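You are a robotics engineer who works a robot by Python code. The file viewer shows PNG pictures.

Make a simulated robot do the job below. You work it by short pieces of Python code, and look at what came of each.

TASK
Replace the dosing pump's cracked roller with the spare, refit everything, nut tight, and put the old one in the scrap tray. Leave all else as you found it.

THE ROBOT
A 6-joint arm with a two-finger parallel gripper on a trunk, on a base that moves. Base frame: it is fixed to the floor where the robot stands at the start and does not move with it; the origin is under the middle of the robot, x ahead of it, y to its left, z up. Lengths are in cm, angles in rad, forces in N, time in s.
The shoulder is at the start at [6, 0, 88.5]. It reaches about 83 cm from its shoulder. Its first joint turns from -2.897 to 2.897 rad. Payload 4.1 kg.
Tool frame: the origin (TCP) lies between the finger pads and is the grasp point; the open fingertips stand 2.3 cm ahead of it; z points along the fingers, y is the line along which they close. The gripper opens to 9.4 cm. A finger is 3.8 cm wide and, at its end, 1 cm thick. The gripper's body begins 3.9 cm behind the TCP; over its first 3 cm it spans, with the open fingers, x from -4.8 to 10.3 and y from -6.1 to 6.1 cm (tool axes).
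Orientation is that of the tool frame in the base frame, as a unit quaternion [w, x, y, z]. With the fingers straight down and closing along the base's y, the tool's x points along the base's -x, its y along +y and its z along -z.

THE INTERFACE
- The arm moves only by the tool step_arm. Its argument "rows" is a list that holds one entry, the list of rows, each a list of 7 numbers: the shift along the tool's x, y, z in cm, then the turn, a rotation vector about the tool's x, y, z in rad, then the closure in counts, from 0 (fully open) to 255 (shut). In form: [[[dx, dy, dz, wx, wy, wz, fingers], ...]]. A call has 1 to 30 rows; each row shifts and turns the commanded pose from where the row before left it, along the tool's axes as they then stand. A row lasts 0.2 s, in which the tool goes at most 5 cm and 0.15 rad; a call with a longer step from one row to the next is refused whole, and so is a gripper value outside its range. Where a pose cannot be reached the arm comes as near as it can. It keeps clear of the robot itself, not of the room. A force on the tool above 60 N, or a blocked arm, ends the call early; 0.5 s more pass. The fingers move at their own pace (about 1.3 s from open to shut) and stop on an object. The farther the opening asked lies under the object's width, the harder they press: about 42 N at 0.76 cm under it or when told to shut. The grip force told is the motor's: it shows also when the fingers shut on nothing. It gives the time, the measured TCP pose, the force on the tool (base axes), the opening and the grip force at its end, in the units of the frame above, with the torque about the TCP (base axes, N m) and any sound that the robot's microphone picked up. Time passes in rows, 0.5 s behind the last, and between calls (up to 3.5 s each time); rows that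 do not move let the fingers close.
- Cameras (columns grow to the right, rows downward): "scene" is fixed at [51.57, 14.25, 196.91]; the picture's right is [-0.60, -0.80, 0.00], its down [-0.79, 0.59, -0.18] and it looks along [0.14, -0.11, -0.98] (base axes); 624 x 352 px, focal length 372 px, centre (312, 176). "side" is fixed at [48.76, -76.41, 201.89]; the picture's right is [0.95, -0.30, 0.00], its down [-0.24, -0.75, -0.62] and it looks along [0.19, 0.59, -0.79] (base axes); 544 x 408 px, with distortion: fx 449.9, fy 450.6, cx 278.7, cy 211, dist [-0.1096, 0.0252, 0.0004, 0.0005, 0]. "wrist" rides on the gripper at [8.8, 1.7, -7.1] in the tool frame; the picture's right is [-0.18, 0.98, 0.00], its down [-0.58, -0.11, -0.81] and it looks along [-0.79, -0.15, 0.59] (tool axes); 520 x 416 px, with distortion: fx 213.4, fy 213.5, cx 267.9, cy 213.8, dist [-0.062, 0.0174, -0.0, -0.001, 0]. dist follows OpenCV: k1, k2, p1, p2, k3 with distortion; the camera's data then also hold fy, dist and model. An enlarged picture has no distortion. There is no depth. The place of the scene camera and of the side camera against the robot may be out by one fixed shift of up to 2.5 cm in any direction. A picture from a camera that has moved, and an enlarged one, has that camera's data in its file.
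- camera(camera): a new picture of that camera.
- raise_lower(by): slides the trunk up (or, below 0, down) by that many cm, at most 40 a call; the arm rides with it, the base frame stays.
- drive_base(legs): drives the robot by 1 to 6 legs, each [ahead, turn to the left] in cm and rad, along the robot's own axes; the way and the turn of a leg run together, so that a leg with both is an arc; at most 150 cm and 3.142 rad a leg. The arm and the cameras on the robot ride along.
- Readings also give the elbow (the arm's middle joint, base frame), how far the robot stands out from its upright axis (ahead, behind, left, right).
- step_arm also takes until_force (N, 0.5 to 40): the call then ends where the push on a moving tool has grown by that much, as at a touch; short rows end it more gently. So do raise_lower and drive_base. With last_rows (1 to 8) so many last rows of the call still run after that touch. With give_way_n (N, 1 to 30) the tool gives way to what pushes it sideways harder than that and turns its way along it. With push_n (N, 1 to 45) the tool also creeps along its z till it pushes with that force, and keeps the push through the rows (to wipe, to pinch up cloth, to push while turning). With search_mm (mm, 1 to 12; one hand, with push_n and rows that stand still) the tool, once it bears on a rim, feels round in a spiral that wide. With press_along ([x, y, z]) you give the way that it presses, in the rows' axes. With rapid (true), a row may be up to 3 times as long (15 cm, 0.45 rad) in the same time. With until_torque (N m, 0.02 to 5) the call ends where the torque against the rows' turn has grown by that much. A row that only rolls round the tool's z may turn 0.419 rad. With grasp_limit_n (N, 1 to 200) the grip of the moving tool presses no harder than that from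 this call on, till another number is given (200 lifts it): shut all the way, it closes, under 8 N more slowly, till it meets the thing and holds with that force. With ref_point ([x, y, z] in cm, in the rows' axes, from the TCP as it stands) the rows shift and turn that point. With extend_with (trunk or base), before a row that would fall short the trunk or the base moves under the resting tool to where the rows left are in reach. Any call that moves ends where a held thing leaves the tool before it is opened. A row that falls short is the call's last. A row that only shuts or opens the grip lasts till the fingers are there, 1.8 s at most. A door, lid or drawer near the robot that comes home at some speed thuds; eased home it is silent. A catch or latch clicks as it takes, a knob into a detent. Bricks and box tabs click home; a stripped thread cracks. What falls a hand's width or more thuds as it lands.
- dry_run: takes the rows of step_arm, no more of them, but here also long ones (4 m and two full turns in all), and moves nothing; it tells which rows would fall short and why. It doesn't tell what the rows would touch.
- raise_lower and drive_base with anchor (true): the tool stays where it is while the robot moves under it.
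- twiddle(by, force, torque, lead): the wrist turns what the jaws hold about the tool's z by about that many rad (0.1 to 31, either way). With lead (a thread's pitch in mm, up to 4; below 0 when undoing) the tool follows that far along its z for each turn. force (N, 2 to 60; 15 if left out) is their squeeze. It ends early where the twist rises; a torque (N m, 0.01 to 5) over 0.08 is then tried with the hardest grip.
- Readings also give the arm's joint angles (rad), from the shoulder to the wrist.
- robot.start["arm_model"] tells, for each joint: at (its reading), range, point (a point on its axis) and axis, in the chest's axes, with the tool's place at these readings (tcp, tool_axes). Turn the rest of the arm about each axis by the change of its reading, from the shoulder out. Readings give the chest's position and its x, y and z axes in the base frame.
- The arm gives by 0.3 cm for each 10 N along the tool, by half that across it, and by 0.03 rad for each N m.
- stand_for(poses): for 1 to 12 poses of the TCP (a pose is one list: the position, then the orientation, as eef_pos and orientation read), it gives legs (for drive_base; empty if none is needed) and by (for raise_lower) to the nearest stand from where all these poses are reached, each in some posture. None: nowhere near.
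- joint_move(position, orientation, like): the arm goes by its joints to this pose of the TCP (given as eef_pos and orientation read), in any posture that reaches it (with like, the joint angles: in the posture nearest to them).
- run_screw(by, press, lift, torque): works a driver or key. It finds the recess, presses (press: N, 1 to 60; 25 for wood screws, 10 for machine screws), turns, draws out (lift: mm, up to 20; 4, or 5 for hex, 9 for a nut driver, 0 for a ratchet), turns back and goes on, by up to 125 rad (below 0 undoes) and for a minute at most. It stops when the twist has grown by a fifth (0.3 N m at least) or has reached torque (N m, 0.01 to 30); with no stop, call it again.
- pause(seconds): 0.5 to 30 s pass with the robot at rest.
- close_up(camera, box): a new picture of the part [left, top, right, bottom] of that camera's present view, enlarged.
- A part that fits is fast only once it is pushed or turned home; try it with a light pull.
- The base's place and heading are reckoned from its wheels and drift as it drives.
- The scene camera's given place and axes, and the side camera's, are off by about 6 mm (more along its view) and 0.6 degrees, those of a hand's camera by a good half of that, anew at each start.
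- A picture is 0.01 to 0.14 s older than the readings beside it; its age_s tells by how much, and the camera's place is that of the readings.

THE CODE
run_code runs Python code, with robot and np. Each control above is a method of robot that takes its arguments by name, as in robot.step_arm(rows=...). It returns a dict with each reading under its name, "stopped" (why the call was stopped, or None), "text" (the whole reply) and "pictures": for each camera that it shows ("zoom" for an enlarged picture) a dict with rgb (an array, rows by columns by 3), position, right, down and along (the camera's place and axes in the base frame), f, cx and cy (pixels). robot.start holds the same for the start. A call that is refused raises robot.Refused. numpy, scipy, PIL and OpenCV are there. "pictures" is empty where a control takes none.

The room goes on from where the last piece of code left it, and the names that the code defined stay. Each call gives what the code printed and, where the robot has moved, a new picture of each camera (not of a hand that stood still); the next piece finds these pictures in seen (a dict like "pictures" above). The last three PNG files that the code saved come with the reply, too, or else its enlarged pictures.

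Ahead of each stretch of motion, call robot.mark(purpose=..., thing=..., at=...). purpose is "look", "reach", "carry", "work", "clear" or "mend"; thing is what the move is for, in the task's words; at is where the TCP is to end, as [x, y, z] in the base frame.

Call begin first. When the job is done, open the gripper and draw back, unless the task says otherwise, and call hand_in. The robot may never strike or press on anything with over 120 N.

Request:
begin()

```text
The code runs in /workdir/runs/start0.
time_s: 0.0
eef_pos: [47.08, -15.33, 115.05]
orientation: [0.0, 0.0, 1.0, 0.001]
wrist_force: [-0.3, -0.3, -0.8]
ft_torque: [0.03, 0.01, -0.01]
gripper_width: 9.39
grasp_force: 0.1
joint angles: [0.354, 0.354, 0.0, 0.819, 0.0, 1.969, -0.354]
elbow: [19.29, -4.89, 116.69]
trunk travel left (down, up): [-31.5, 27.5]
robot x, y, heading: [0.01, -0.25, -0.001]
stands out: [52.0, 25.5, 27.7, 26.8]
chest position: [0.02, 0.03, 88.48]
chest axes: [[1.0, 0.0, 0.0], [0.0, 1.0, 0.0], [0.0, 0.0, 1.0]]
at 0 s; pictures: scene, wrist, side
```

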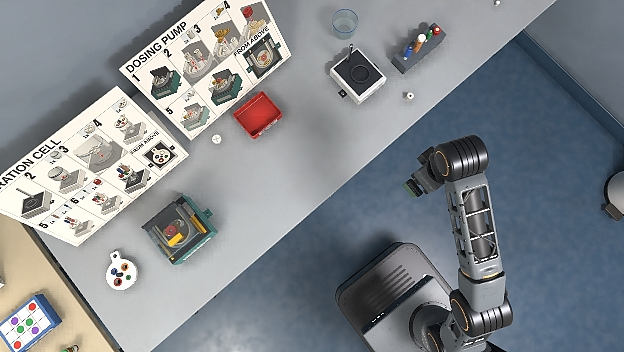

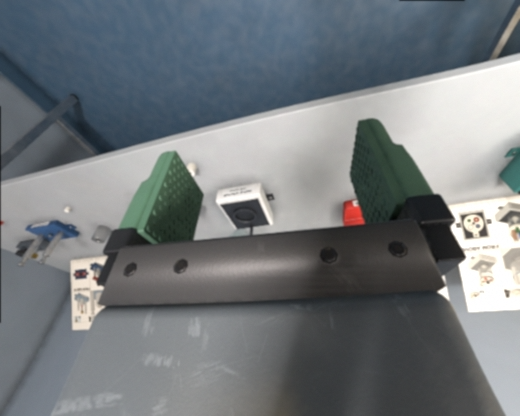

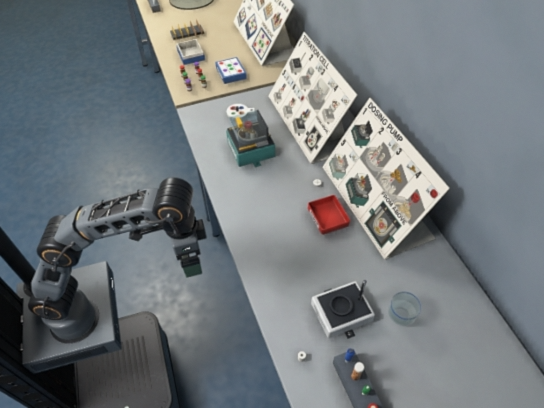

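```python
from PIL import Image
import cv2, json
def sv(p,name):
    Image.fromarray(p['rgb']).save(name); 
def zoom(cam,box,name):
    r=robot.close_up(camera=cam,box=box)
    p=r['pictures']['zoom']
    sv(p,name)
    return p
z1=zoom('scene',[110,0,300,145],'a.png')
z2=zoom('scene',[130,180,230,275],'b.png')
z3=zoom('side',[320,90,455,265],'c.png')
print(z1['rgb'].shape,{k:v for k,v in z1.items() if k!='rgb'})
print({k:v for k,v in robot.start.items() if k!='pictures'})
```

```text
(352, 624, 3) {'position': array([ 51.57,  14.25, 196.91]), 'right': array([-0.6013, -0.7991,  0.    ]), 'down': array([-0.7862,  0.5916, -0.1786]), 'along': array([ 0.1427, -0.1074, -0.9839]), 'f': 904.2, 'cx': 571.8, 'cy': 427.3, 'age_s': 0.073}
{'stopped': None, 'text': 'time_s: 0.0\neef_pos: [47.08, -15.33, 115.05]\norientation: [0.0, 0.0, 1.0, 0.001]\nwrist_force: [-0.3, -0.3, -0.8]\nft_torque: [0.03, 0.01, -0.01]\ngripper_width: 9.39\ngrasp_force: 0.1\njoint angles: [0.354, 0.354, 0.0, 0.819, 0.0, 1.969, -0.354]\nelbow: [19.29, -4.89, 116.69]\ntrunk travel left (down, up): [-31.5, 27.5]\nrobot x, y, heading: [0.01, -0.25, -0.001]\nstands out: [52.0, 25.5, 27.7, 26.8]\nchest position: [0.02, 0.03, 88.48]\nchest axes: [[1.0, 0.0, 0.0], [0.0, 1.0, 0.0], [0.0, 0.0, 1.0]]', 'time_s': 0.0, 'eef_pos': [47.08, -15.33, 115.05], 'orientation': [0.0, 0.0, 1.0, 0.001], 'wrist_force': [-0.3, -0.3, -0.8], 'ft_torque': [0.03, 0.01, -0.01], 'gripper_width': 9.39, 'grasp_force': 0.1, 'joint angles': [0.354, 0.354, 0.0, 0.819, 0.0, 1.969, -0.354], 'elbow': [19.29, -4.89, 116.69], 'trunk travel left (down, up)': [-31.5, 27.5], 'robot x, y, heading': [0.01, -0.25, -0.001], 'stands out': [52.0, 25.5, 27.7, 26.8], 'chest position': [0.02, 0.03, 88.48], 'chest axes': [[1.0, 0.0, 0.0], [0.0, 1.0, 0.0], [0.0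, 0.0, 1.0]], 'arm_model': {'at': [0.355, 0.3543, 0.0, 0.81891, -0.00017, 1.96838, -0.35483], 'range': [[-2.86234, 2.86234], [-1.46608, 2.05949], [0.0, 0.0], [0.03491, 2.56563], [-2.86234, 2.86234], [-2.00713, 2.00713], [-3.00197, 3.00197]], 'point': [[6.0, 0.0, -16.08], [6.0, 0.0, 0.01], [9.05, -1.13, 8.79], [19.34, -4.95, 28.03], [27.34, -7.91, 35.54], [47.14, -15.25, 44.41], [47.14, -15.25, 37.41]], 'axis': [[0.0, 0.0, -1.0], [0.3475, 0.9377, 0.0], [0.0, 0.0, 0.0], [0.3475, 0.9377, 0.0], [0.8645, -0.3204, 0.3872], [0.3475, 0.9377, -0.0001], [0.0, -0.0001, -1.0]], 'slides': [False, False, False, False, False, False, False], 'tcp': [47.15, -15.25, 26.71], 'tool_axes': [[-1.0, 0.0001, 0.0], [0.0001, 1.0, -0.0001], [0.0, -0.0001, -1.0]]}}
at 0 s; pictures: a.png, b.png, c.png
```

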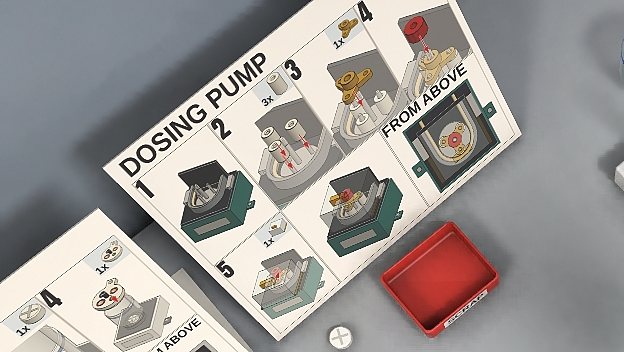

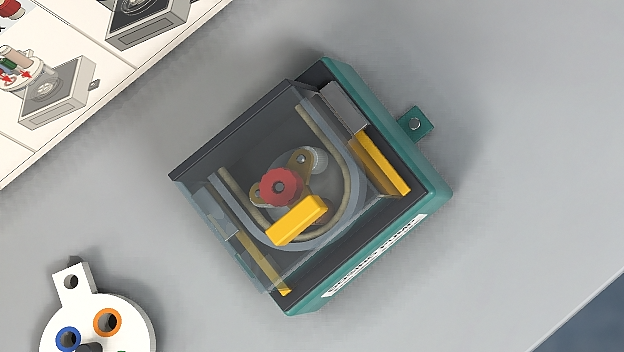

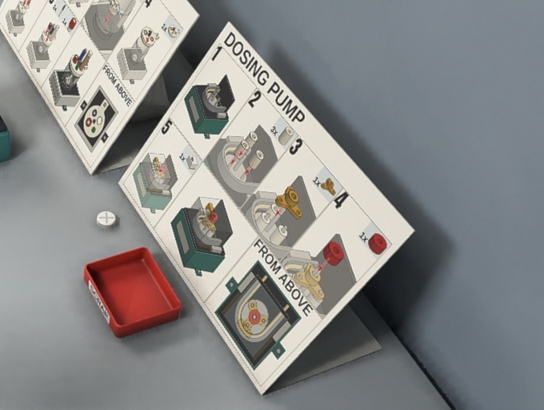

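```python
def multi(items,name,cols=2,scale=1):
    ims=[]
    ps=[]
    for cam,box in items:
        p=robot.close_up(camera=cam,box=box)['pictures']['zoom']; ps.append(p)
        ims.append(Image.fromarray(p['rgb']))
    w=max(i.width for i in ims);h=max(i.height for i in ims)
    rows=(len(ims)+cols-1)//cols
    out=Image.new('RGB',(w*cols,h*rows))
    for k,i in enumerate(ims): out.paste(i,((k%cols)*w,(k//cols)*h))
    if scale!=1: out=out.resize((int(out.width*scale),int(out.height*scale)),Image.LANCZOS)
    out.save(name)
    return ps
multi([('scene',[135,50,205,105]),('scene',[175,25,245,85]),('scene',[210,0,280,55]),('scene',[170,85,240,140]),('scene',[200,60,270,115]),('scene',[230,30,300,85])],'a.png',2,1.3)
multi([('side',[215,95,290,170]),('side',[325,140,375,190]),('scene',[140,190,220,265]),('side',[280,335,330,380])],'b.png',2,1.3)
multi([('scene',[380,75,440,115]),('scene',[190,120,250,160]),('scene',[320,0,450,110]),('scene',[470,0,530,34])],'c.png',2,1.3)
```

```text
at 0 s; pictures: a.png, b.png, c.png
```

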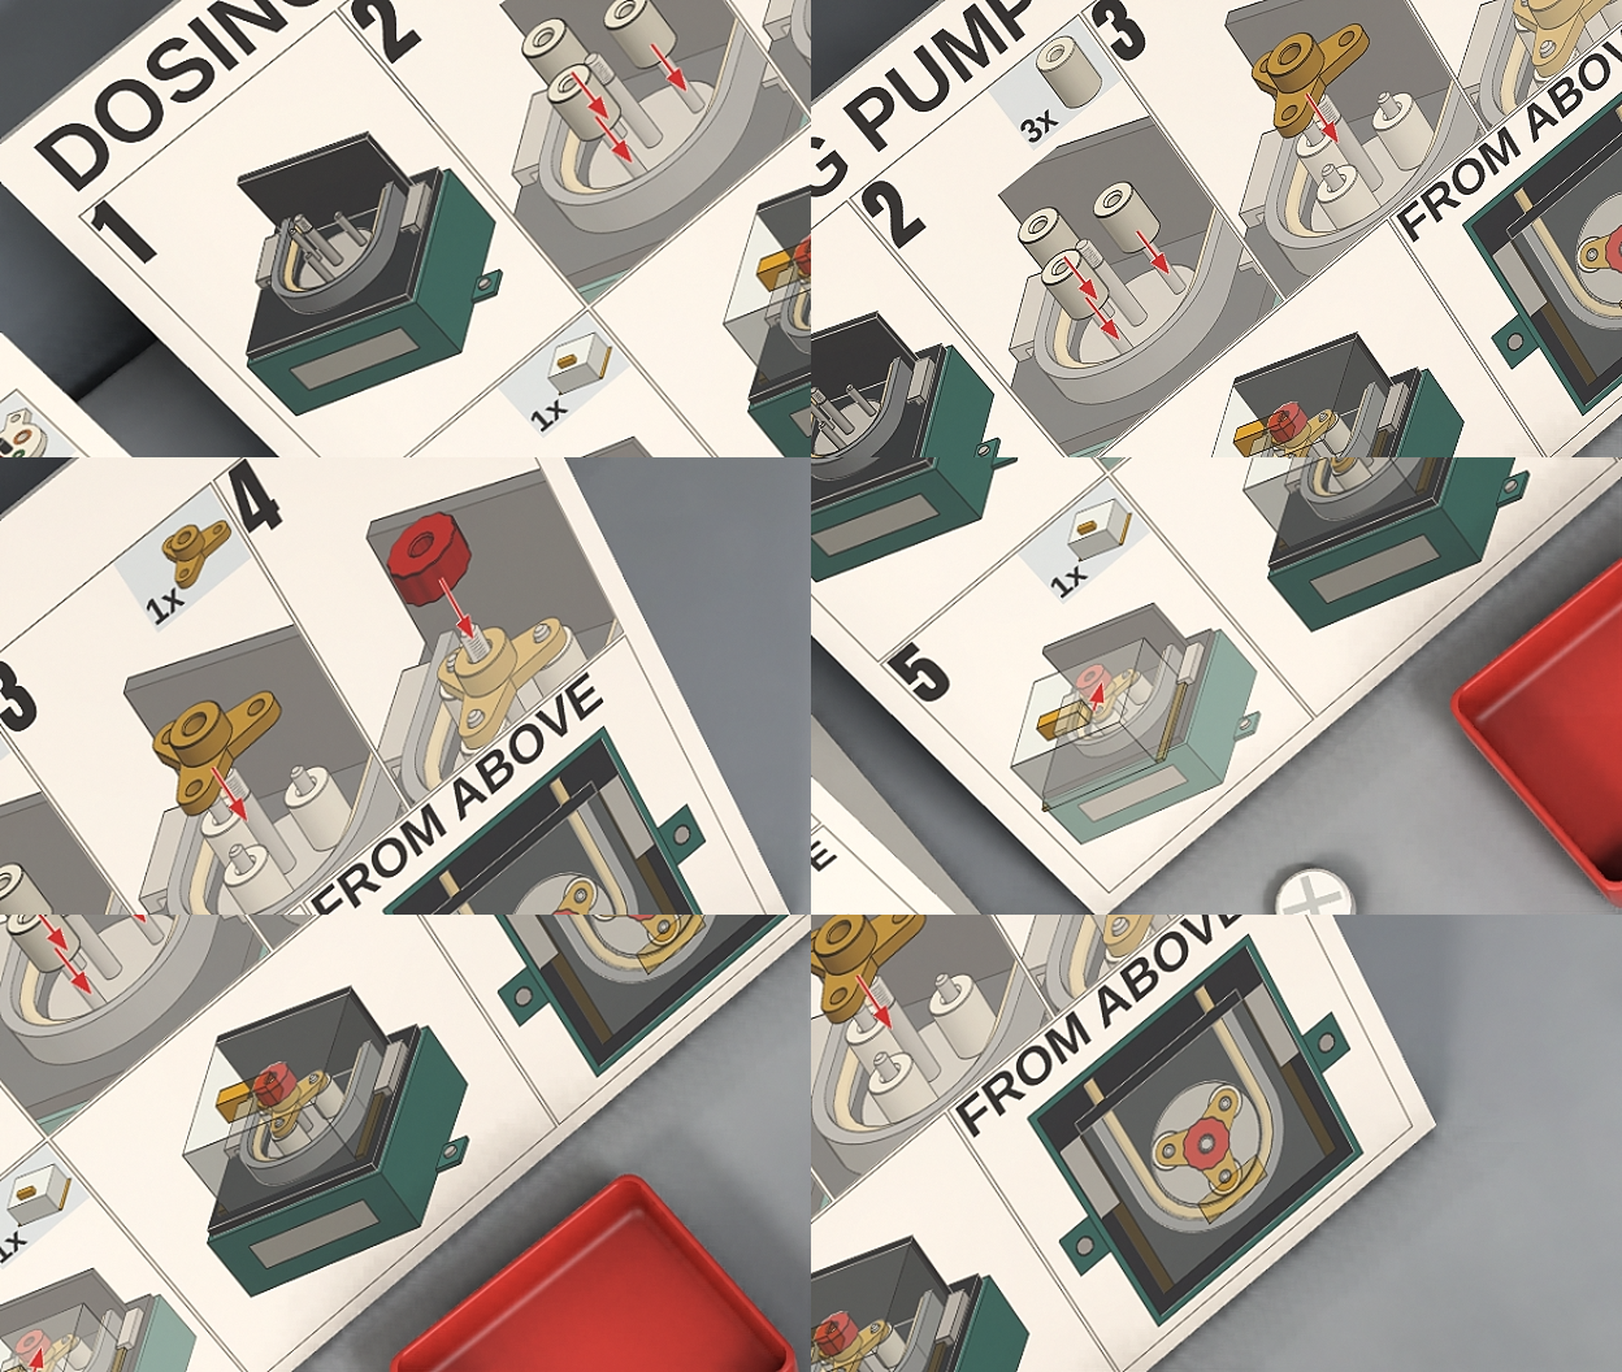

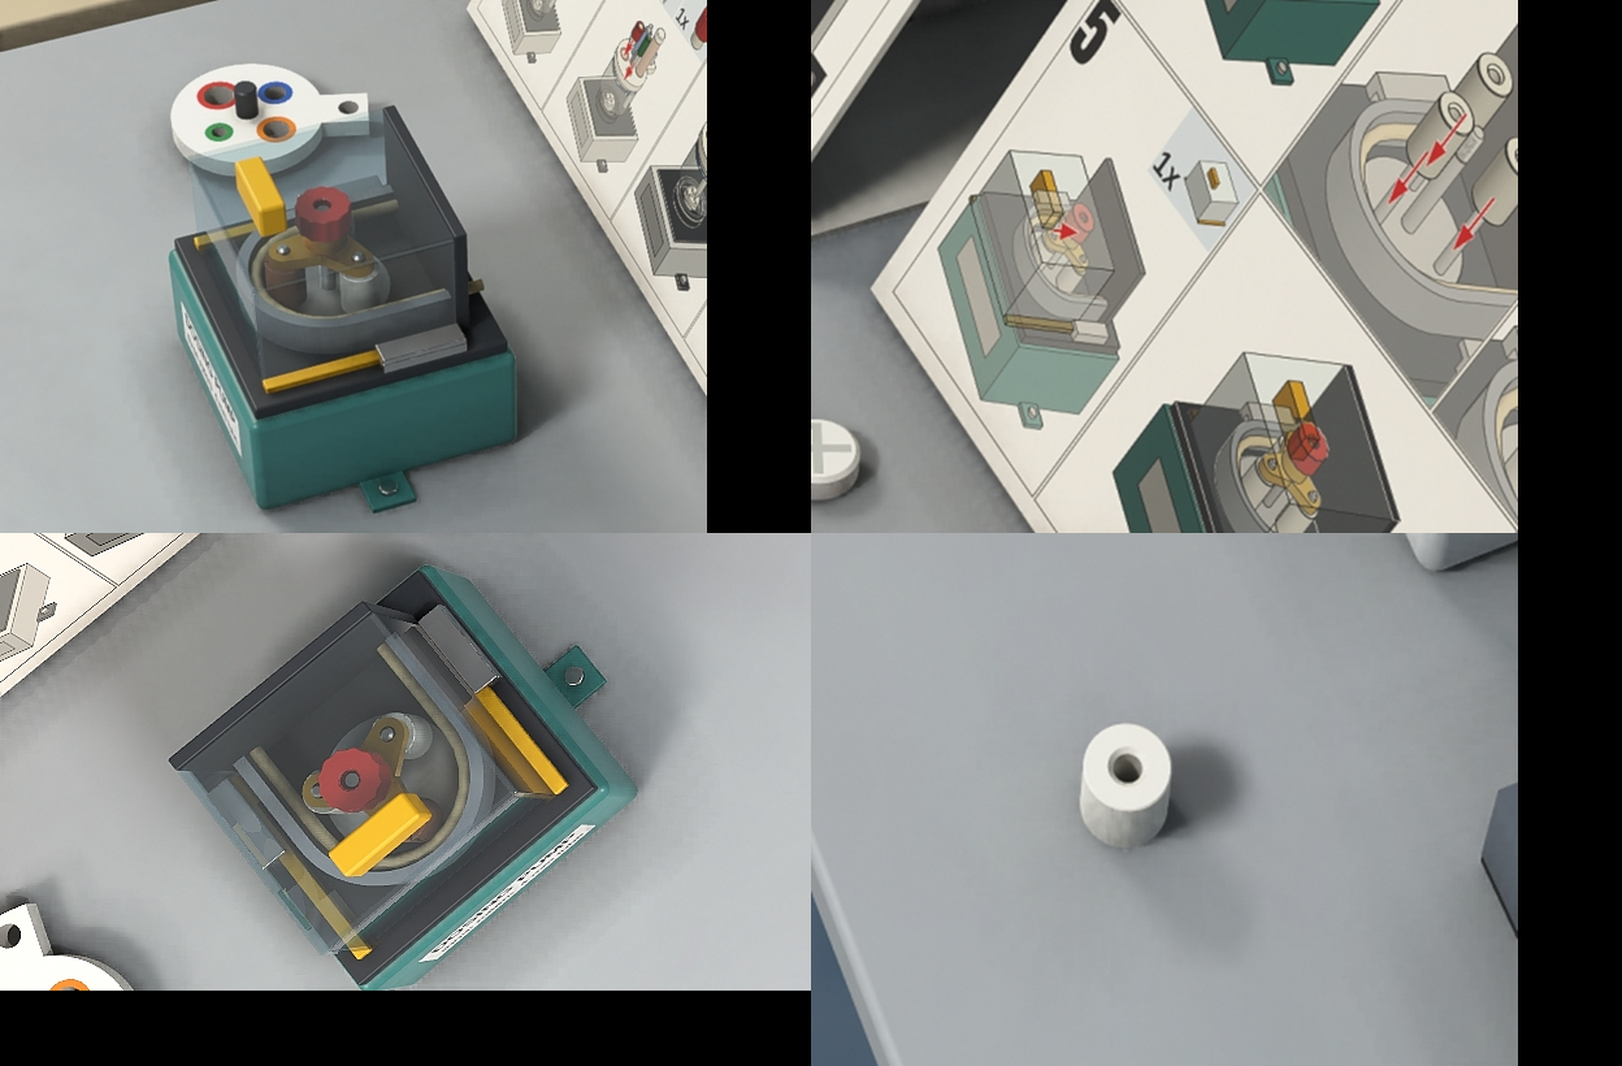

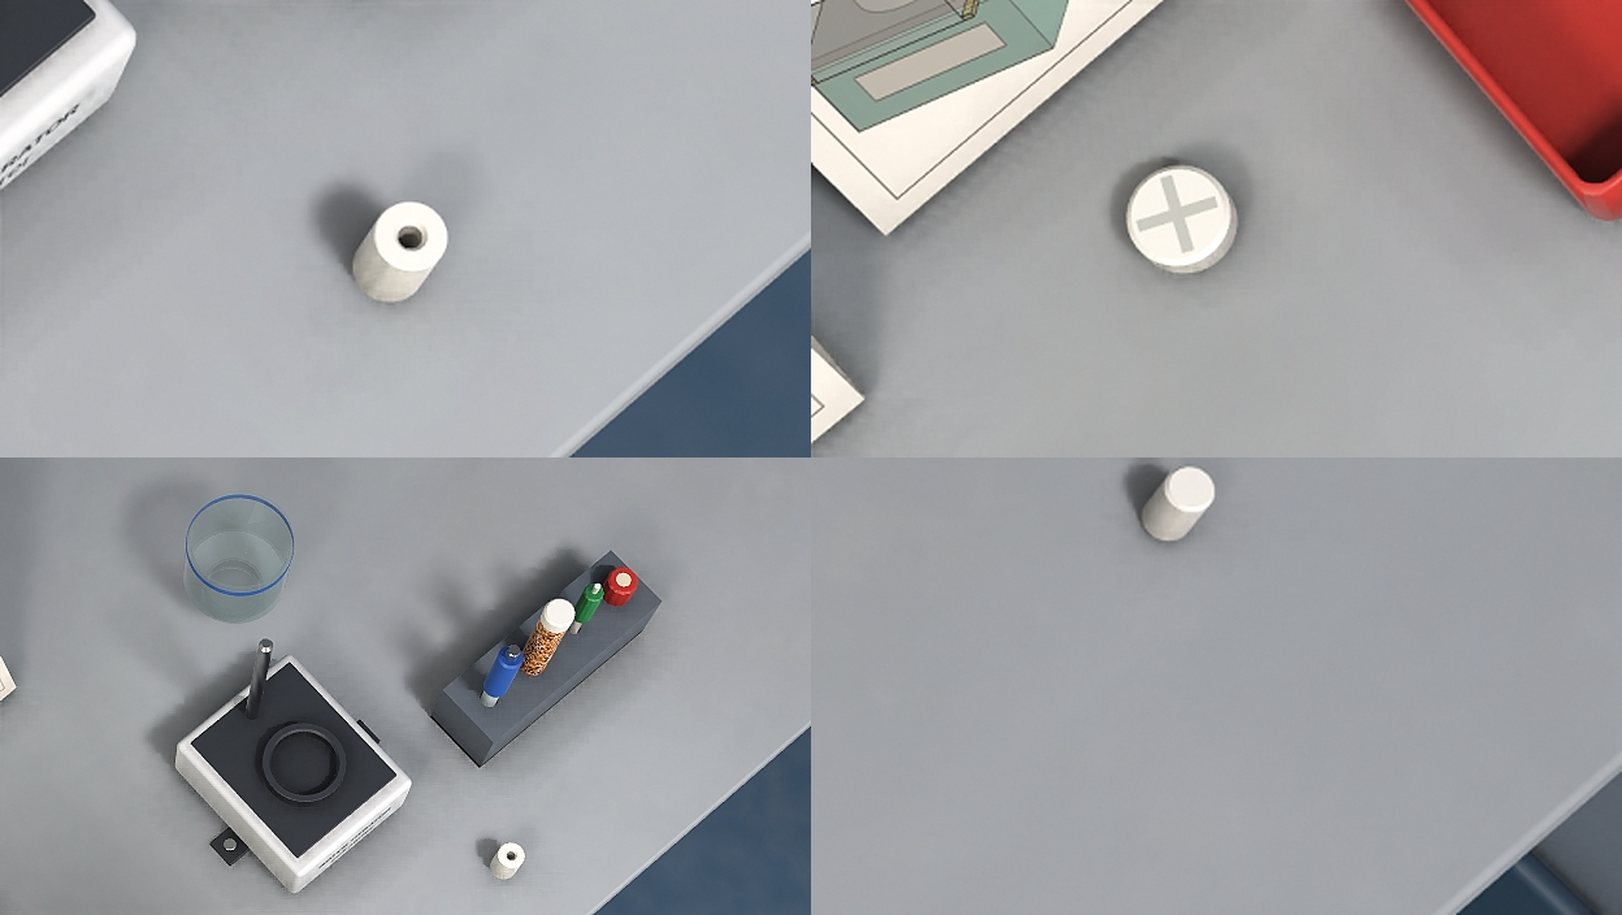

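```python
from scipy.spatial.transform import Rotation as Rot
def ray(p,u,v):
    if p.get('dist') is not None:
        K=np.array([[p['f'],0,p['cx']],[0,p.get('fy',p['f']),p['cy']],[0,0,1]])
        x,y=cv2.undistortPoints(np.array([[[u,v]]],float),K,np.array(p['dist'],float))[0,0]
    else:
        x,y=(u-p['cx'])/p['f'],(v-p['cy'])/p['f']
    d=np.array(p['right'])*x+np.array(p['down'])*y+np.array(p['along'])
    return np.array(p['position'],float),d/np.linalg.norm(d)
def onz(p,u,v,z):
    o,d=ray(p,u,v); return o+d*(z-o[2])/d[2]
def tri(*obs):
    A=np.zeros((3,3));b=np.zeros(3);rs=[]
    for p,u,v in obs:
        o,d=ray(p,u,v);M=np.eye(3)-np.outer(d,d);A+=M;b+=M@o;rs.append((o,M))
    X=np.linalg.solve(A,b)
    return X.round(2),[(M@(X-o)).round(2) for o,M in rs]
def proj(p,X):
    X=np.atleast_2d(np.array(X,float))-np.array(p['position'])
    c=np.stack([X@np.array(p['right']),X@np.array(p['down']),X@np.array(p['along'])],1)
    x,y=c[:,0]/c[:,2],c[:,1]/c[:,2]
    if p.get('dist') is not None:
        k1,k2,p1,p2,k3=p['dist'];r2=x*x+y*y;k=1+k1*r2+k2*r2**2+k3*r2**3
        x,y=x*k+2*p1*x*y+p2*(r2+2*x*x),y*k+p1*(r2+2*y*y)+2*p2*x*y
    return np.stack([x*p['f']+p['cx'],y*p.get('fy',p['f'])+p['cy']],1)
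from PIL import ImageDraw
def gridsave(p,name,s=2.5,step=50,pts=None):
    im=Image.fromarray(p['rgb']);im=im.resize((int(im.width*s),int(im.height*s)),Image.BICUBIC)
    d=ImageDraw.Draw(im)
    if pts is not None:
        for u,v in pts:
            u=(u+.5)*s;v=(v+.5)*s
            d.ellipse([u-1.2,v-1.2,u+1.2,v+1.2],fill=(0,255,255))
    im.save(name)
def cu(cam,box): return robot.close_up(camera=cam,box=box)['pictures']['zoom']
S1=cu('scene',[130,188,230,270]);D1=cu('side',[210,100,300,170])
gridsave(S1,'a.png',2);gridsave(D1,'b.png',2)
D2=cu('side',[232,118,262,142]);gridsave(D2,'c.png',2)
print(S1['f'],D1['f'],D2['f'])
```

```text
1598.9 2599.1 6505.9
at 0 s; pictures: a.png, b.png, c.png
```

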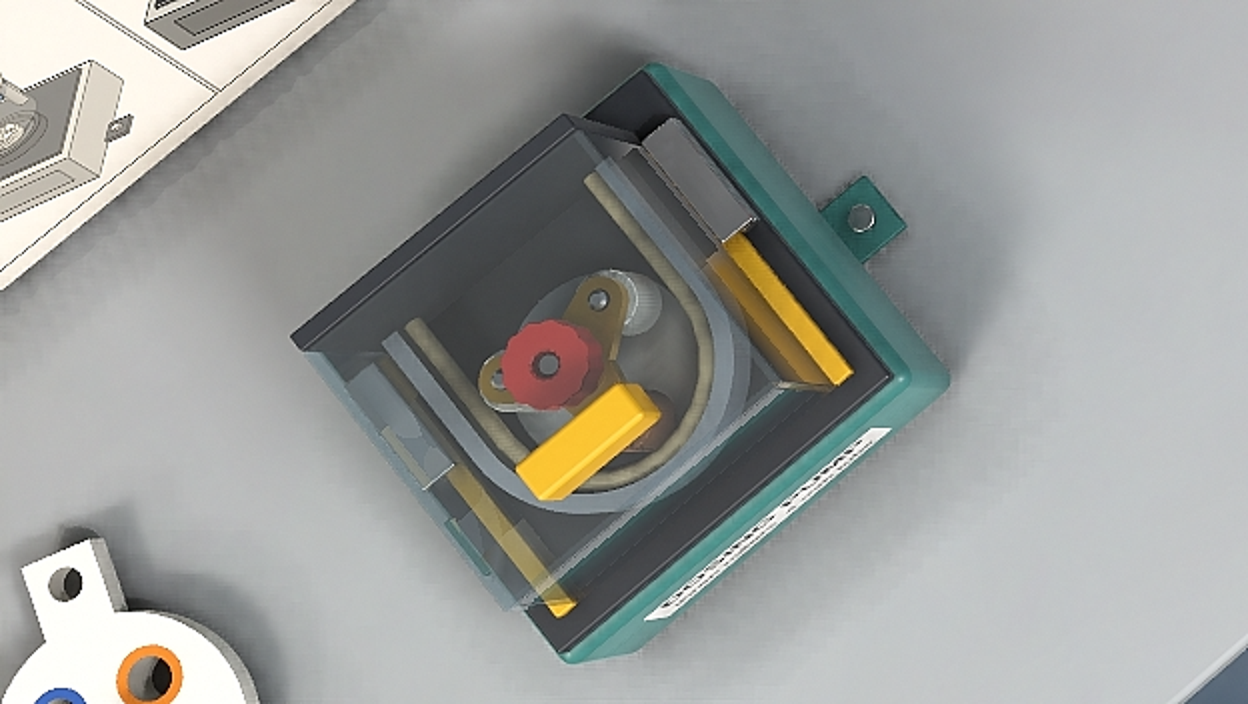

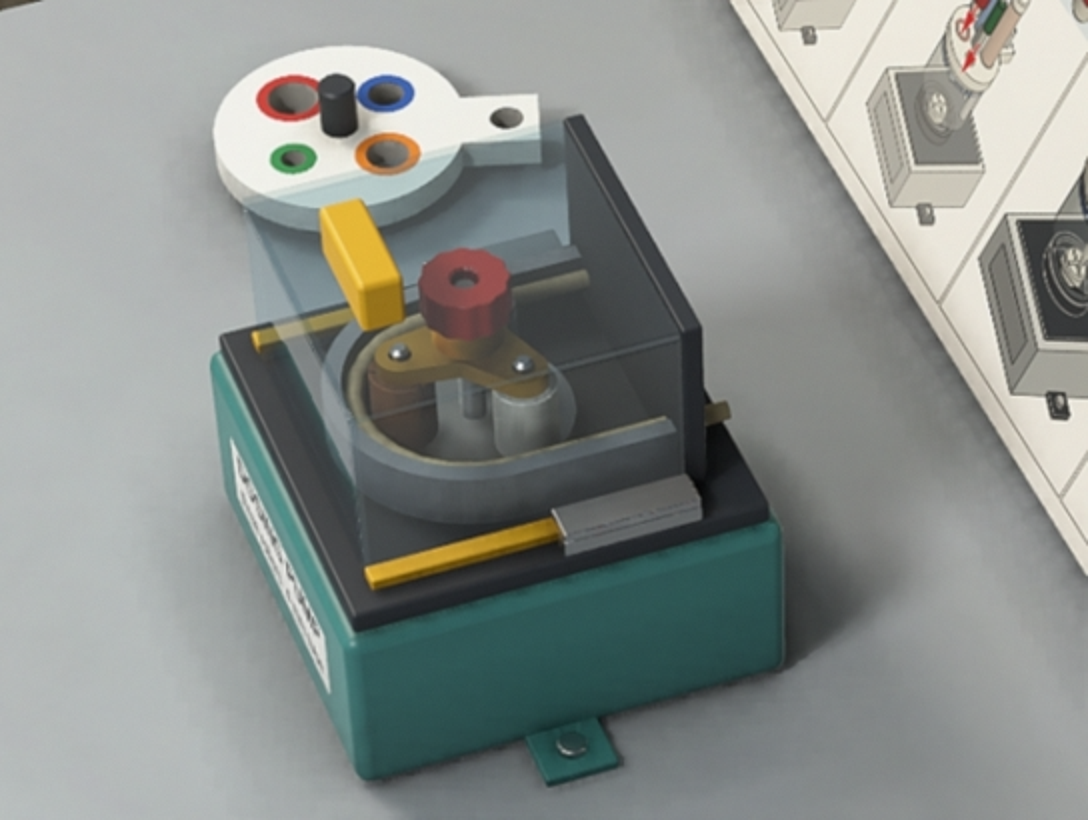

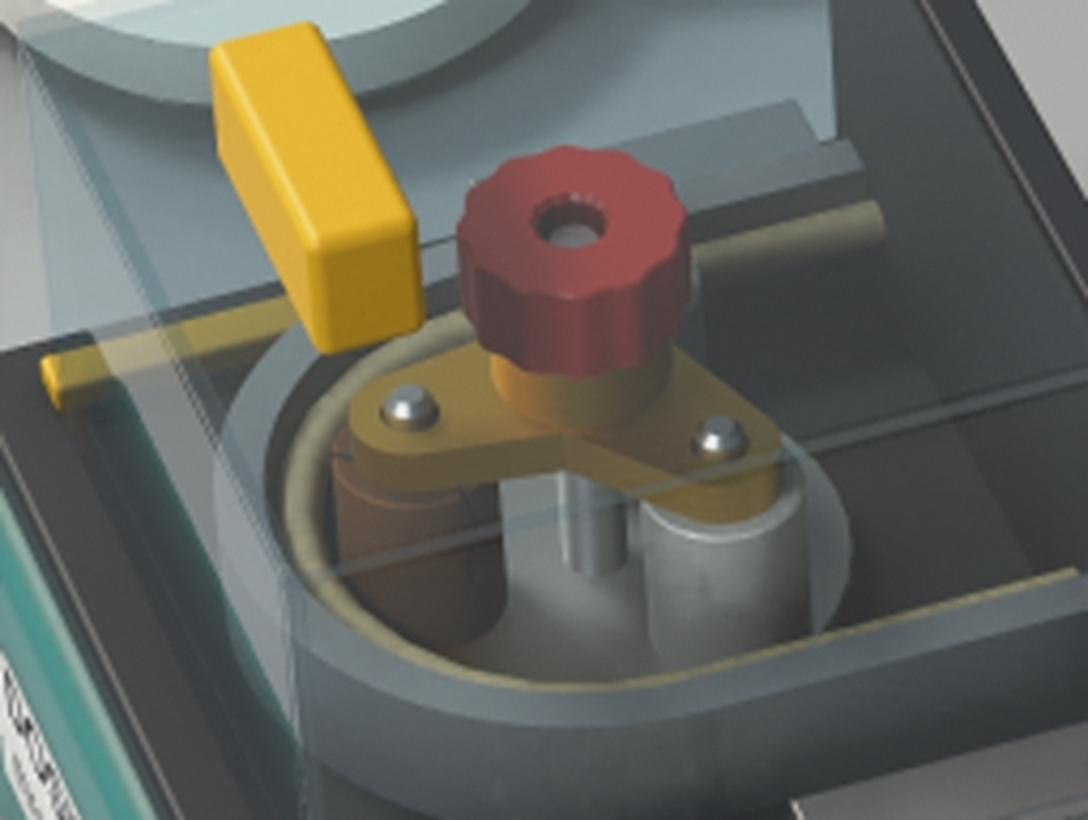

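```python
def h(p,u,v,s=2): return (p,(u+.5)/s-.5,(v+.5)/s-.5)
pts={'bolt':((862,217),(571,743)),
'nut top':((546,363),(464,277)),
'pin R':((598,299),(523,364)),
'wall top R back':((568,113),(701,326)),
'wall top L back':((290,339),(582,114)),
'wall top R front':((578,128),(684,332)),
'deck FR':((889,377),(354,618)),
'deck FL':((559,648),(220,335)),
'deck BR':((645,70),(767,503)),
'flange FR':((850,372),(372,582)),
'rail front outer':((754,217),(564,535)),
'handle top R back':((622,383),(400,279)),
'handle top R front':((643,410),(362,290)),
'handle top L front':((537,497),(321,209)),
'handle top L back':((516,470),(359,200)),
'lid hole':((65,583),(506,117)),
'orange':((149,678),(388,153)),
'cover top FR':((779,385),(357,420)),
'cover top FL':((508,611),(244,206)),
}
for k,(a,b) in pts.items(): print(k,*tri(h(S1,*a),h(D1,*b)))
S3=cu('scene',[380,75,440,115]);D3=cu('side',[280,335,330,380])
S4=cu('scene',[200,80,300,150]);D4=cu('side',[295,170,365,240])
def side_by(ps,name,s=1.5,cols=2):
    ims=[Image.fromarray(p['rgb'] if isinstance(p,dict) else p) for p in ps]
    w=max(i.width for i in ims);hh=max(i.height for i in ims);rows=(len(ims)+cols-1)//cols
    out=Image.new('RGB',(w*cols,hh*rows))
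    for k,i in enumerate(ims): out.paste(i,((k%cols)*w,(k//cols)*hh))
    out.resize((int(out.width*s),int(out.height*s)),Image.BICUBIC).save(name)
side_by([S3,D3,S4,D4],'a.png',1)
```

```text
bolt [76.58 33.69 85.83] [array([-0.74,  0.  , -0.17]), array([ 0.74, -0.  ,  0.17])]
nut top [75.94 41.76 98.07] [array([-0.65,  0.  , -0.16]), array([ 0.65, -0.  ,  0.16])]
pin R [77.19 40.   95.78] [array([-0.66,  0.  , -0.17]), array([ 0.66, -0.  ,  0.17])]
wall top R back [81.85 36.88 98.64] [array([-0.59, -0.  , -0.18]), array([0.59, 0.  , 0.18])]
wall top L back [81.21 47.47 98.49] [array([-0.57,  0.  , -0.17]), array([ 0.57, -0.  ,  0.17])]
wall top R front [81.33 36.92 98.51] [array([-0.58,  0.  , -0.18]), array([ 0.58, -0.  ,  0.18])]
deck FR [70.36 34.83 91.96] [array([-0.72,  0.  , -0.13]), array([ 0.72, -0.  ,  0.13])]
deck FL [69.5  47.96 92.31] [array([-0.77,  0.  , -0.14]), array([ 0.77, -0.  ,  0.14])]
deck BR [83.47 35.54 92.29] [array([-0.63, -0.  , -0.2 ]), array([0.63, 0.  , 0.2 ])]
flange FR [71.16 35.64 92.46] [array([-0.72,  0.  , -0.14]), array([ 0.72, -0.  ,  0.14])]
rail front outer [77.03 35.2  93.12] [array([-0.69,  0.  , -0.18]), array([ 0.69, -0.  ,  0.18])]
handle top R back [ 73.53  39.64 100.34] [array([-0.64,  0.  , -0.15]), array([ 0.64, -0.  ,  0.15])]
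handle top R front [ 72.43  39.59 100.28] [array([-0.71,  0.  , -0.16]), array([ 0.71, -0.  ,  0.16])]
handle top L front [ 72.19  43.52 100.24] [array([-0.71,  0.  , -0.16]), array([ 0.71, -0.  ,  0.16])]
handle top L back [ 73.31  43.6  100.2 ] [array([-0.64,  0.  , -0.15]), array([ 0.64, -0.  ,  0.15])]
lid hole [82.26 61.66 87.18] [array([-0.65, -0.  , -0.19]), array([0.65, 0.  , 0.19])]
orange [77.95 61.09 87.13] [array([-0.65,  0.  , -0.16]), array([ 0.65, -0.  ,  0.16])]
cover top FR [71.17 36.42 98.21] [array([-0.57,  0.  , -0.12]), array([ 0.57, -0.  ,  0.12])]
cover top FL [70.38 46.68 98.25] [array([-0.66,  0.  , -0.13]), array([ 0.66, -0.  ,  0.13])]
at 0 s; pictures: a.png
```

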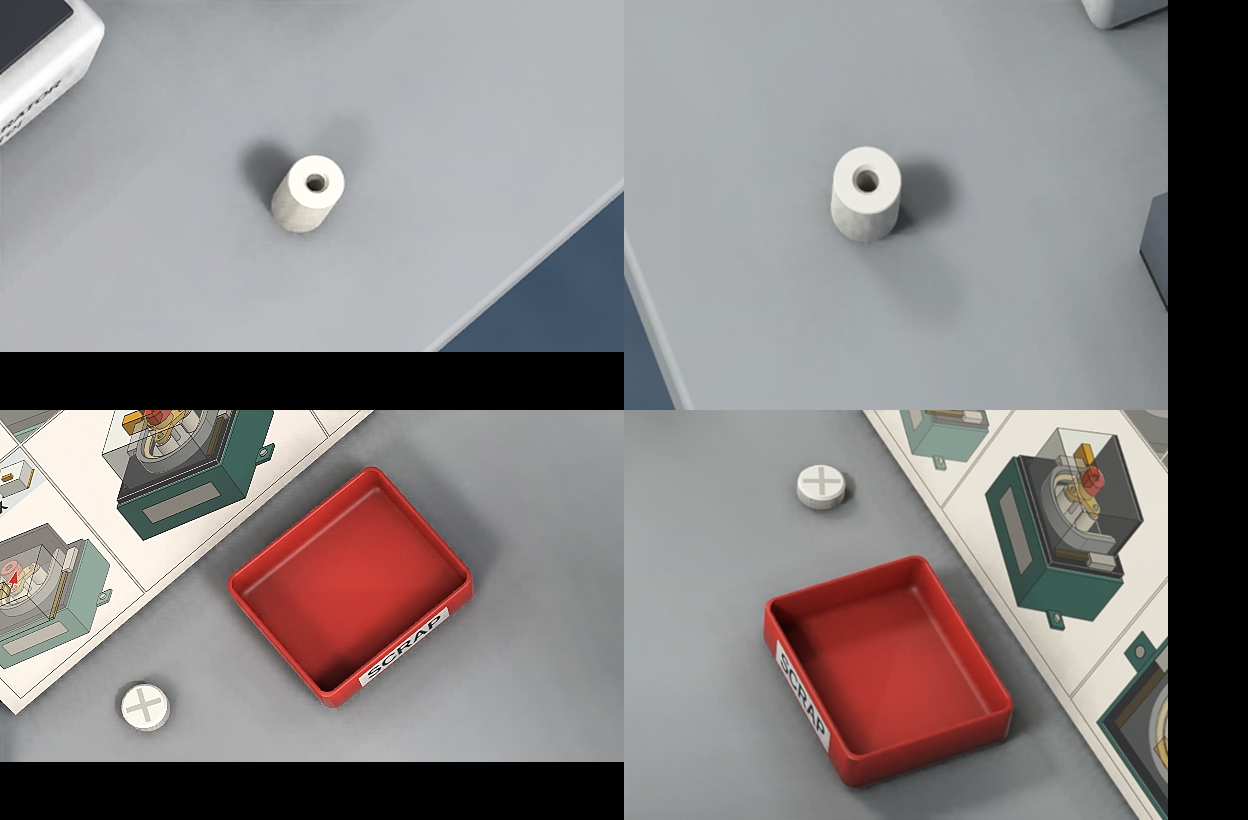

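```python
print('spare top',*tri((S3,316,182),(D3,866-624,179)))
print('puck',*tri((S4,144,706-410),(D4,821-624,482-410)))
for a,b in [((374,468),(1011,706)),((471,581),(851,758)),((329,696),(767,602)),((228,583),(920,557))]:
    print('tray',*tri((S4,a[0],a[1]-410),(D4,b[0]-624,b[1]-410)))
S5=cu('scene',[385,140,465,210]);D5=cu('side',[160,225,225,290])
W0=robot.camera(camera='wrist')['pictures']['wrist']
side_by([S5,D5],'a.png',1.5)
gridsave(W0,'b.png',2.5)
print({k:v for k,v in W0.items() if k!='rgb'})
```

```text
spare top [ 68.46 -37.67  86.75] [array([-0.94,  0.  , -0.15]), array([ 0.94, -0.  ,  0.15])]
puck [93.9  18.64 85.92] [array([-0.67, -0.  , -0.26]), array([0.67, 0.  , 0.26])]
tray [97.22 -1.33 87.76] [array([-0.64, -0.01, -0.27]), array([0.64, 0.01, 0.27])]
tray [87.76 -1.84 87.57] [array([-0.7 , -0.  , -0.24]), array([0.7 , 0.  , 0.24])]
tray [86.94  9.32 88.07] [array([-0.64, -0.  , -0.21]), array([0.64, 0.  , 0.21])]
tray [96.54 10.09 87.71] [array([-0.65, -0.01, -0.27]), array([0.65, 0.01, 0.27])]
{'position': array([ 38.38, -13.48, 122.36]), 'right': array([ 1.834e-01,  9.830e-01, -2.000e-04]), 'down': array([ 0.5816, -0.1083,  0.8063]), 'along': array([ 0.7926, -0.148 , -0.5916]), 'f': 213.4, 'cx': 267.9, 'cy': 213.8, 'fy': 213.5, 'dist': array([-0.062 ,  0.0174, -0.    , -0.001 ,  0.    ]), 'model': 'radial', 'age_s': 0.034}
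at 0 s; pictures: a.png, b.png
```

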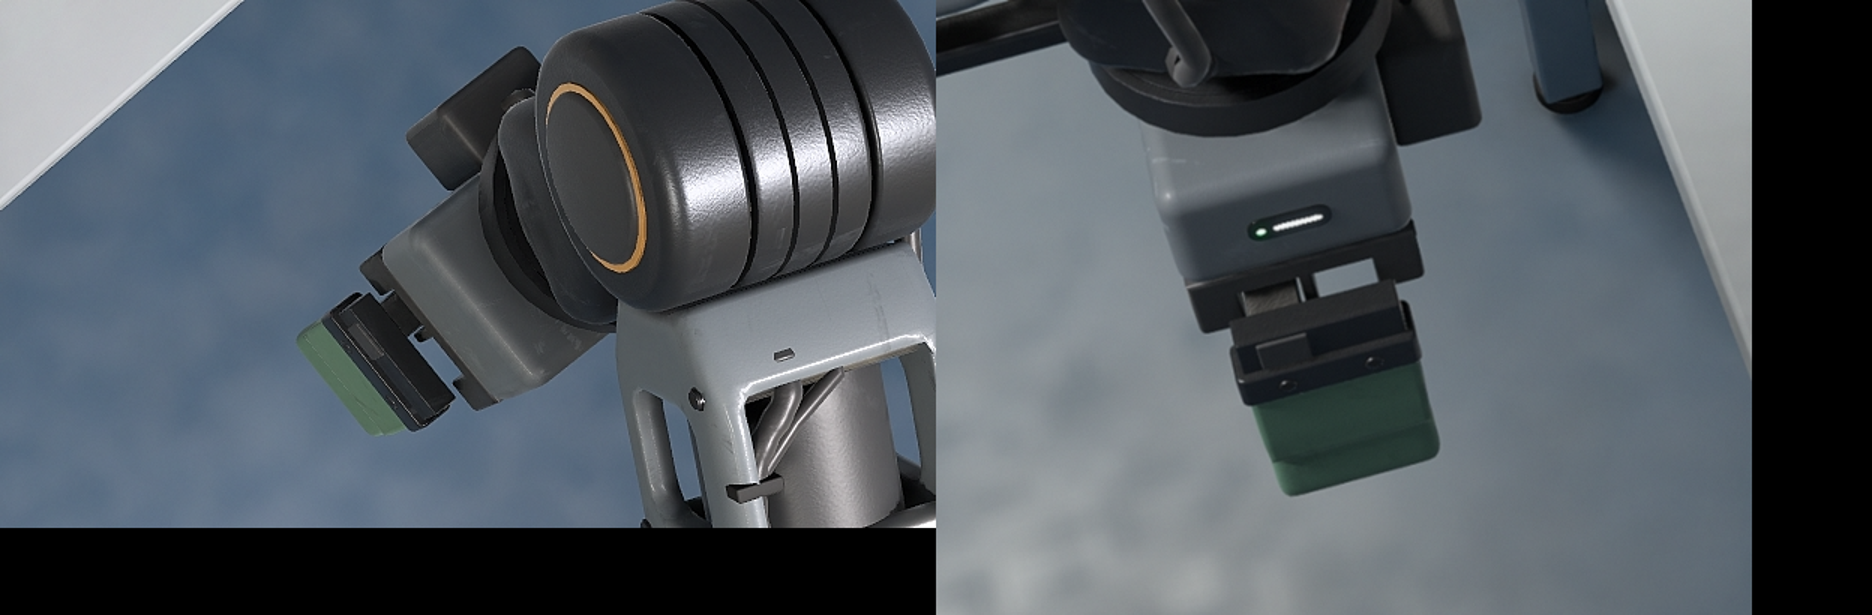

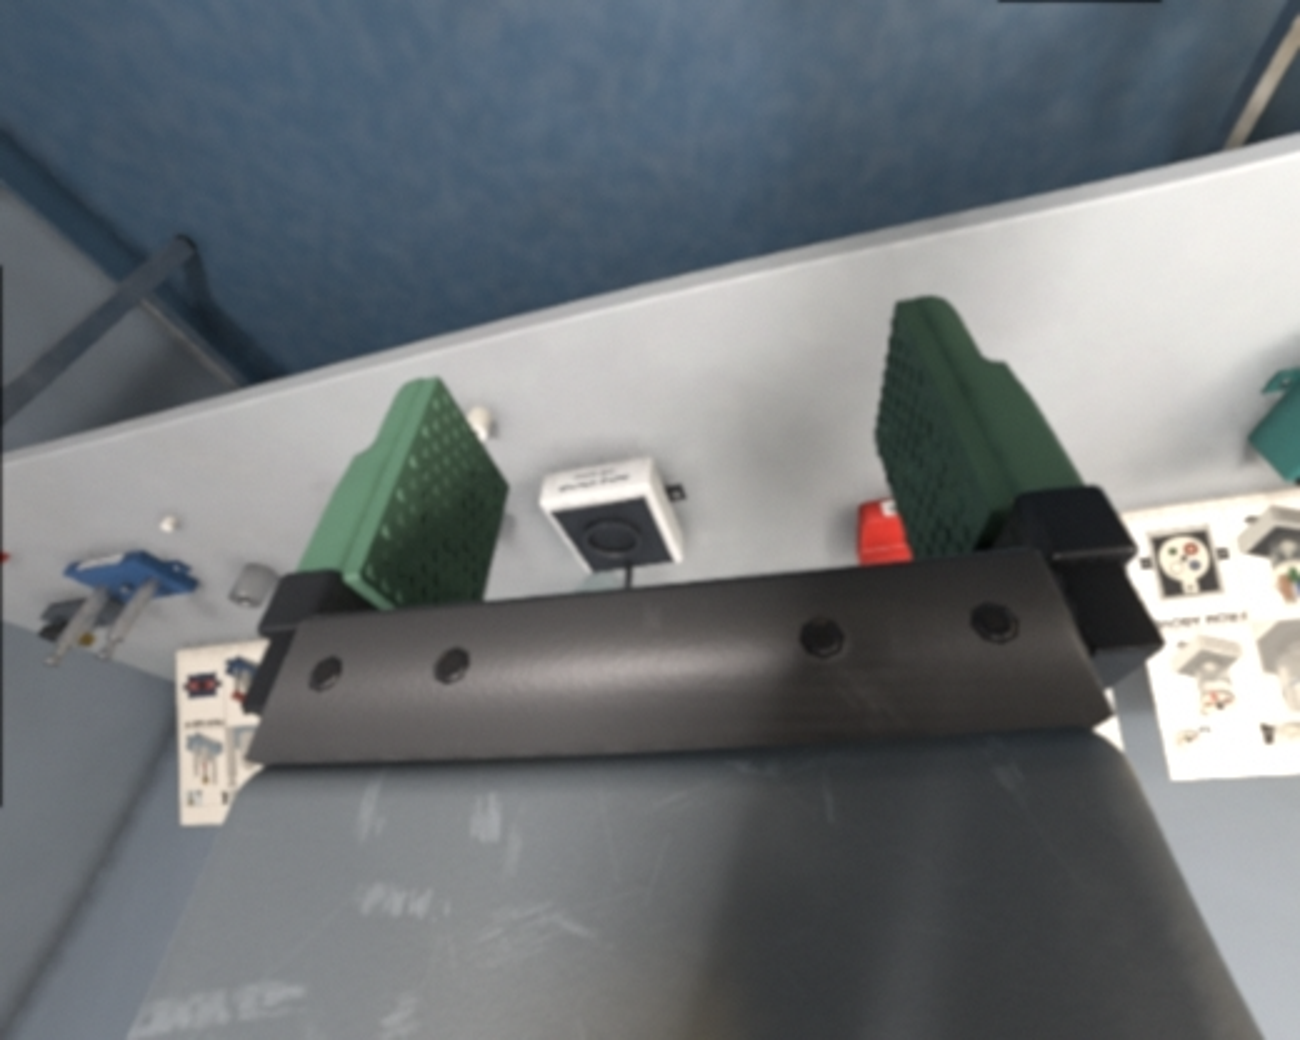

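```python
P0=robot.start['pictures'];sc,sd=P0['scene'],P0['side']
print('finger corners',*tri((S5,296/1.5,337/1.5),(D5,(1440-936)/1.5,457/1.5)))
print('finger corners',*tri((S5,374/1.5,437/1.5),(D5,(1287-936)/1.5,497/1.5)))
for uv in [(152,351),(350,178),(520,31)]: print('edge',onz(sc,*uv,85).round(1))
print('base front',*tri((sc,400,243),(sd,178,425)))
print('base front L',*tri((sc,334,293),(sd,155,312)))
for z in (66,70,74): print('platform',z,onz(sd,107,262,z).round(1),onz(sd,120,340,z).round(1),onz(sd,21,365,z).round(1))
def Rz(yaw): # tool down; yaw 0: tool x along base -x, closing along y
    return Rot.from_euler('z',yaw)*Rot.from_matrix(np.diag([-1,1,-1.]))
def q(R): x,y,z,w=R.as_quat(); return [w,x,y,z]
poses=[[73,41.5,101]+q(Rz(np.pi/2)),[76,42,108]+q(Rz(0)),[76,42,96]+q(Rz(0)),[91,4,89]+q(Rz(0)),[68.5,-37.7,88]+q(Rz(0))]
r=robot.stand_for(poses=poses);print(r['text'])
side_by([cu('side',[0,240,200,408]),cu('scene',[320,220,540,352])],'a.png',1.3)
```

```text
finger corners [ 48.7  -13.89 100.06] [array([-0.79,  0.01,  0.01]), array([ 0.79, -0.01, -0.01])]
finger corners [ 44.38 -13.84 100.01] [array([-0.76,  0.01,  0.05]), array([ 0.76, -0.01, -0.05])]
edge [54.9 68.1 85. ]
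edge [60.3 -6.9 85. ]
edge [ 65.4 -81.7  85. ]
base front [ 22.85 -22.41   0.81] [array([-1.53,  0.01,  0.21]), array([ 1.53, -0.01, -0.21])]
base front L [26.1  19.37 25.4 ] [array([-2.38, -0.04,  0.32]), array([ 2.38,  0.04, -0.32])]
platform 66 [15.6 22.  66. ] [17.1 -9.  66. ] [-14.7  -8.5  66. ]
platform 70 [16.6 19.1 70. ] [ 18. -11.  70.] [-12.9 -10.5  70. ]
platform 74 [17.5 16.2 74. ] [ 18.9 -13.   74. ] [-11.  -12.5  74. ]
legs: [[0.0, 0.197], [38.24, 0.0], [0.0, -0.197]]
by: 10.0
at 0 s; pictures: scene, wrist, side, a.png
```

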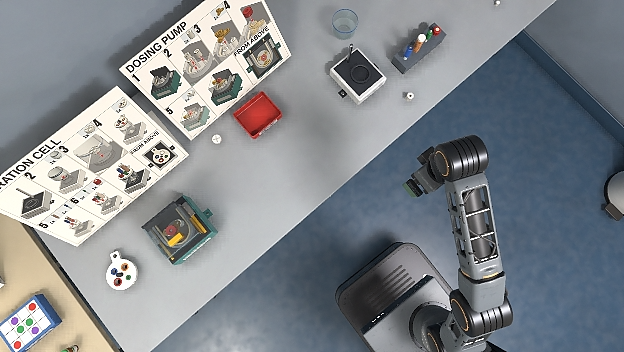

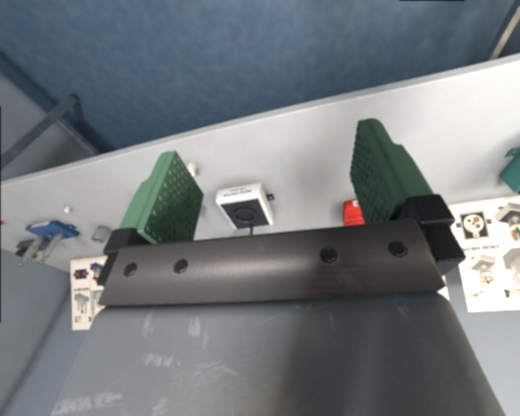

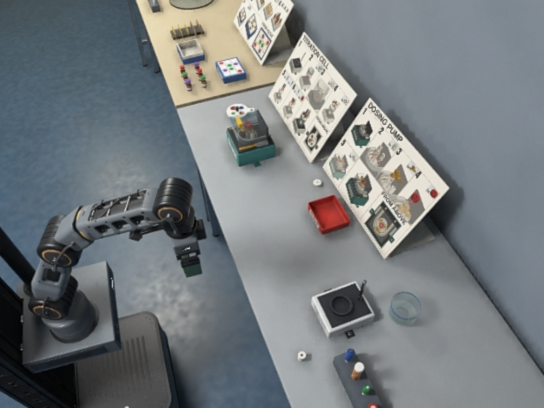

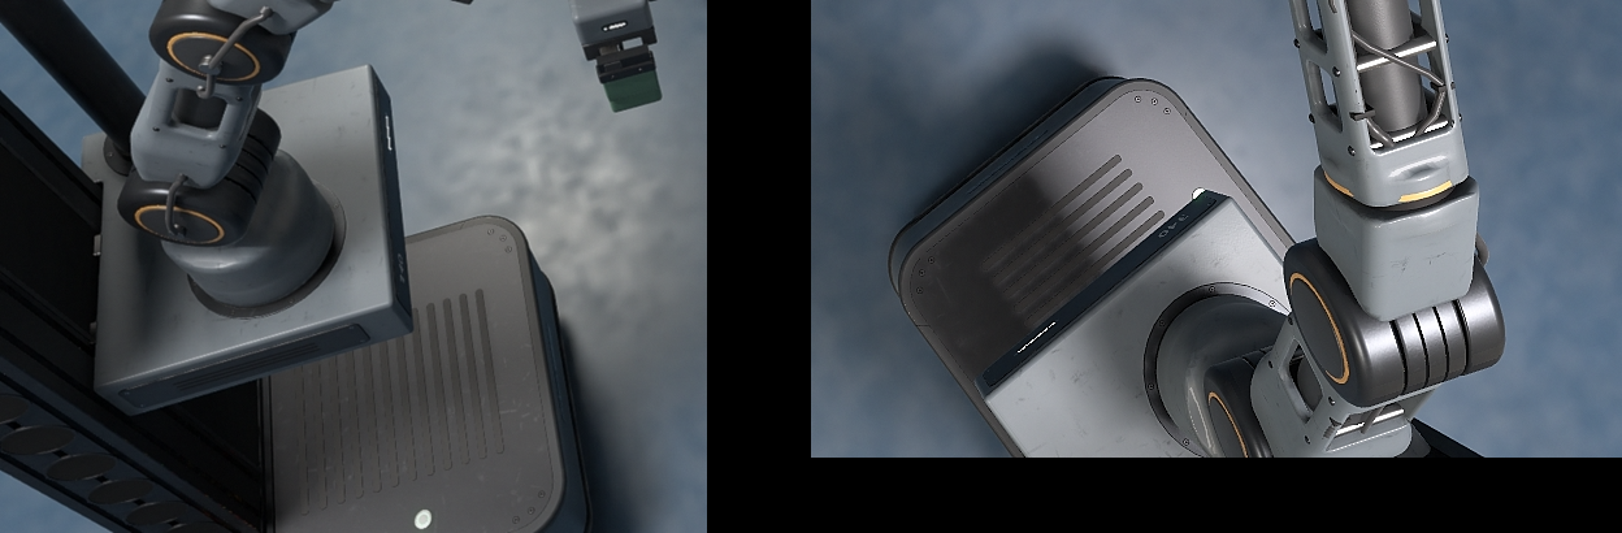

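```python
print(onz(S5,296/1.5,337/1.5,112.85).round(2),onz(S5,374/1.5,437/1.5,112.85).round(2),'expect x 48.98/45.18 y -9.7')
print(onz(D5,(1440-936)/1.5,457/1.5,112.85).round(2),onz(D5,(1287-936)/1.5,497/1.5,112.85).round(2),'expect y -21')
for uv in [(300,382),(650,302),(1000,222),(1280,163)]: print(onz(W0,uv[0]/2.5,uv[1]/2.5,85).round(1))
WZ=cu('wrist',[170,140,290,240]);gridsave(WZ,'a.png',2)
S6=cu('scene',[320,35,425,112]);D6=cu('side',[285,275,390,370]);side_by([S6,D6],'b.png',1.5)
print(onz(sc,400,243,30),onz(sc,345,285,30))
```

```text
[ 49.76 -10.18 112.85] [ 46.   -10.11 112.85] expect x 48.98/45.18 y -9.7
[ 48.01 -21.72 112.85] [ 44.27 -21.69 112.85] expect y -21
[ 60.5 -50.3  85. ]
[ 59.3 -18.9  85. ]
[57.6  5.6 85. ]
[56.8 22.  85. ]
[ 28.44586449 -16.92530405  30.        ] [28.91737211 13.43164531 30.        ]
at 0 s; pictures: a.png, b.png
```

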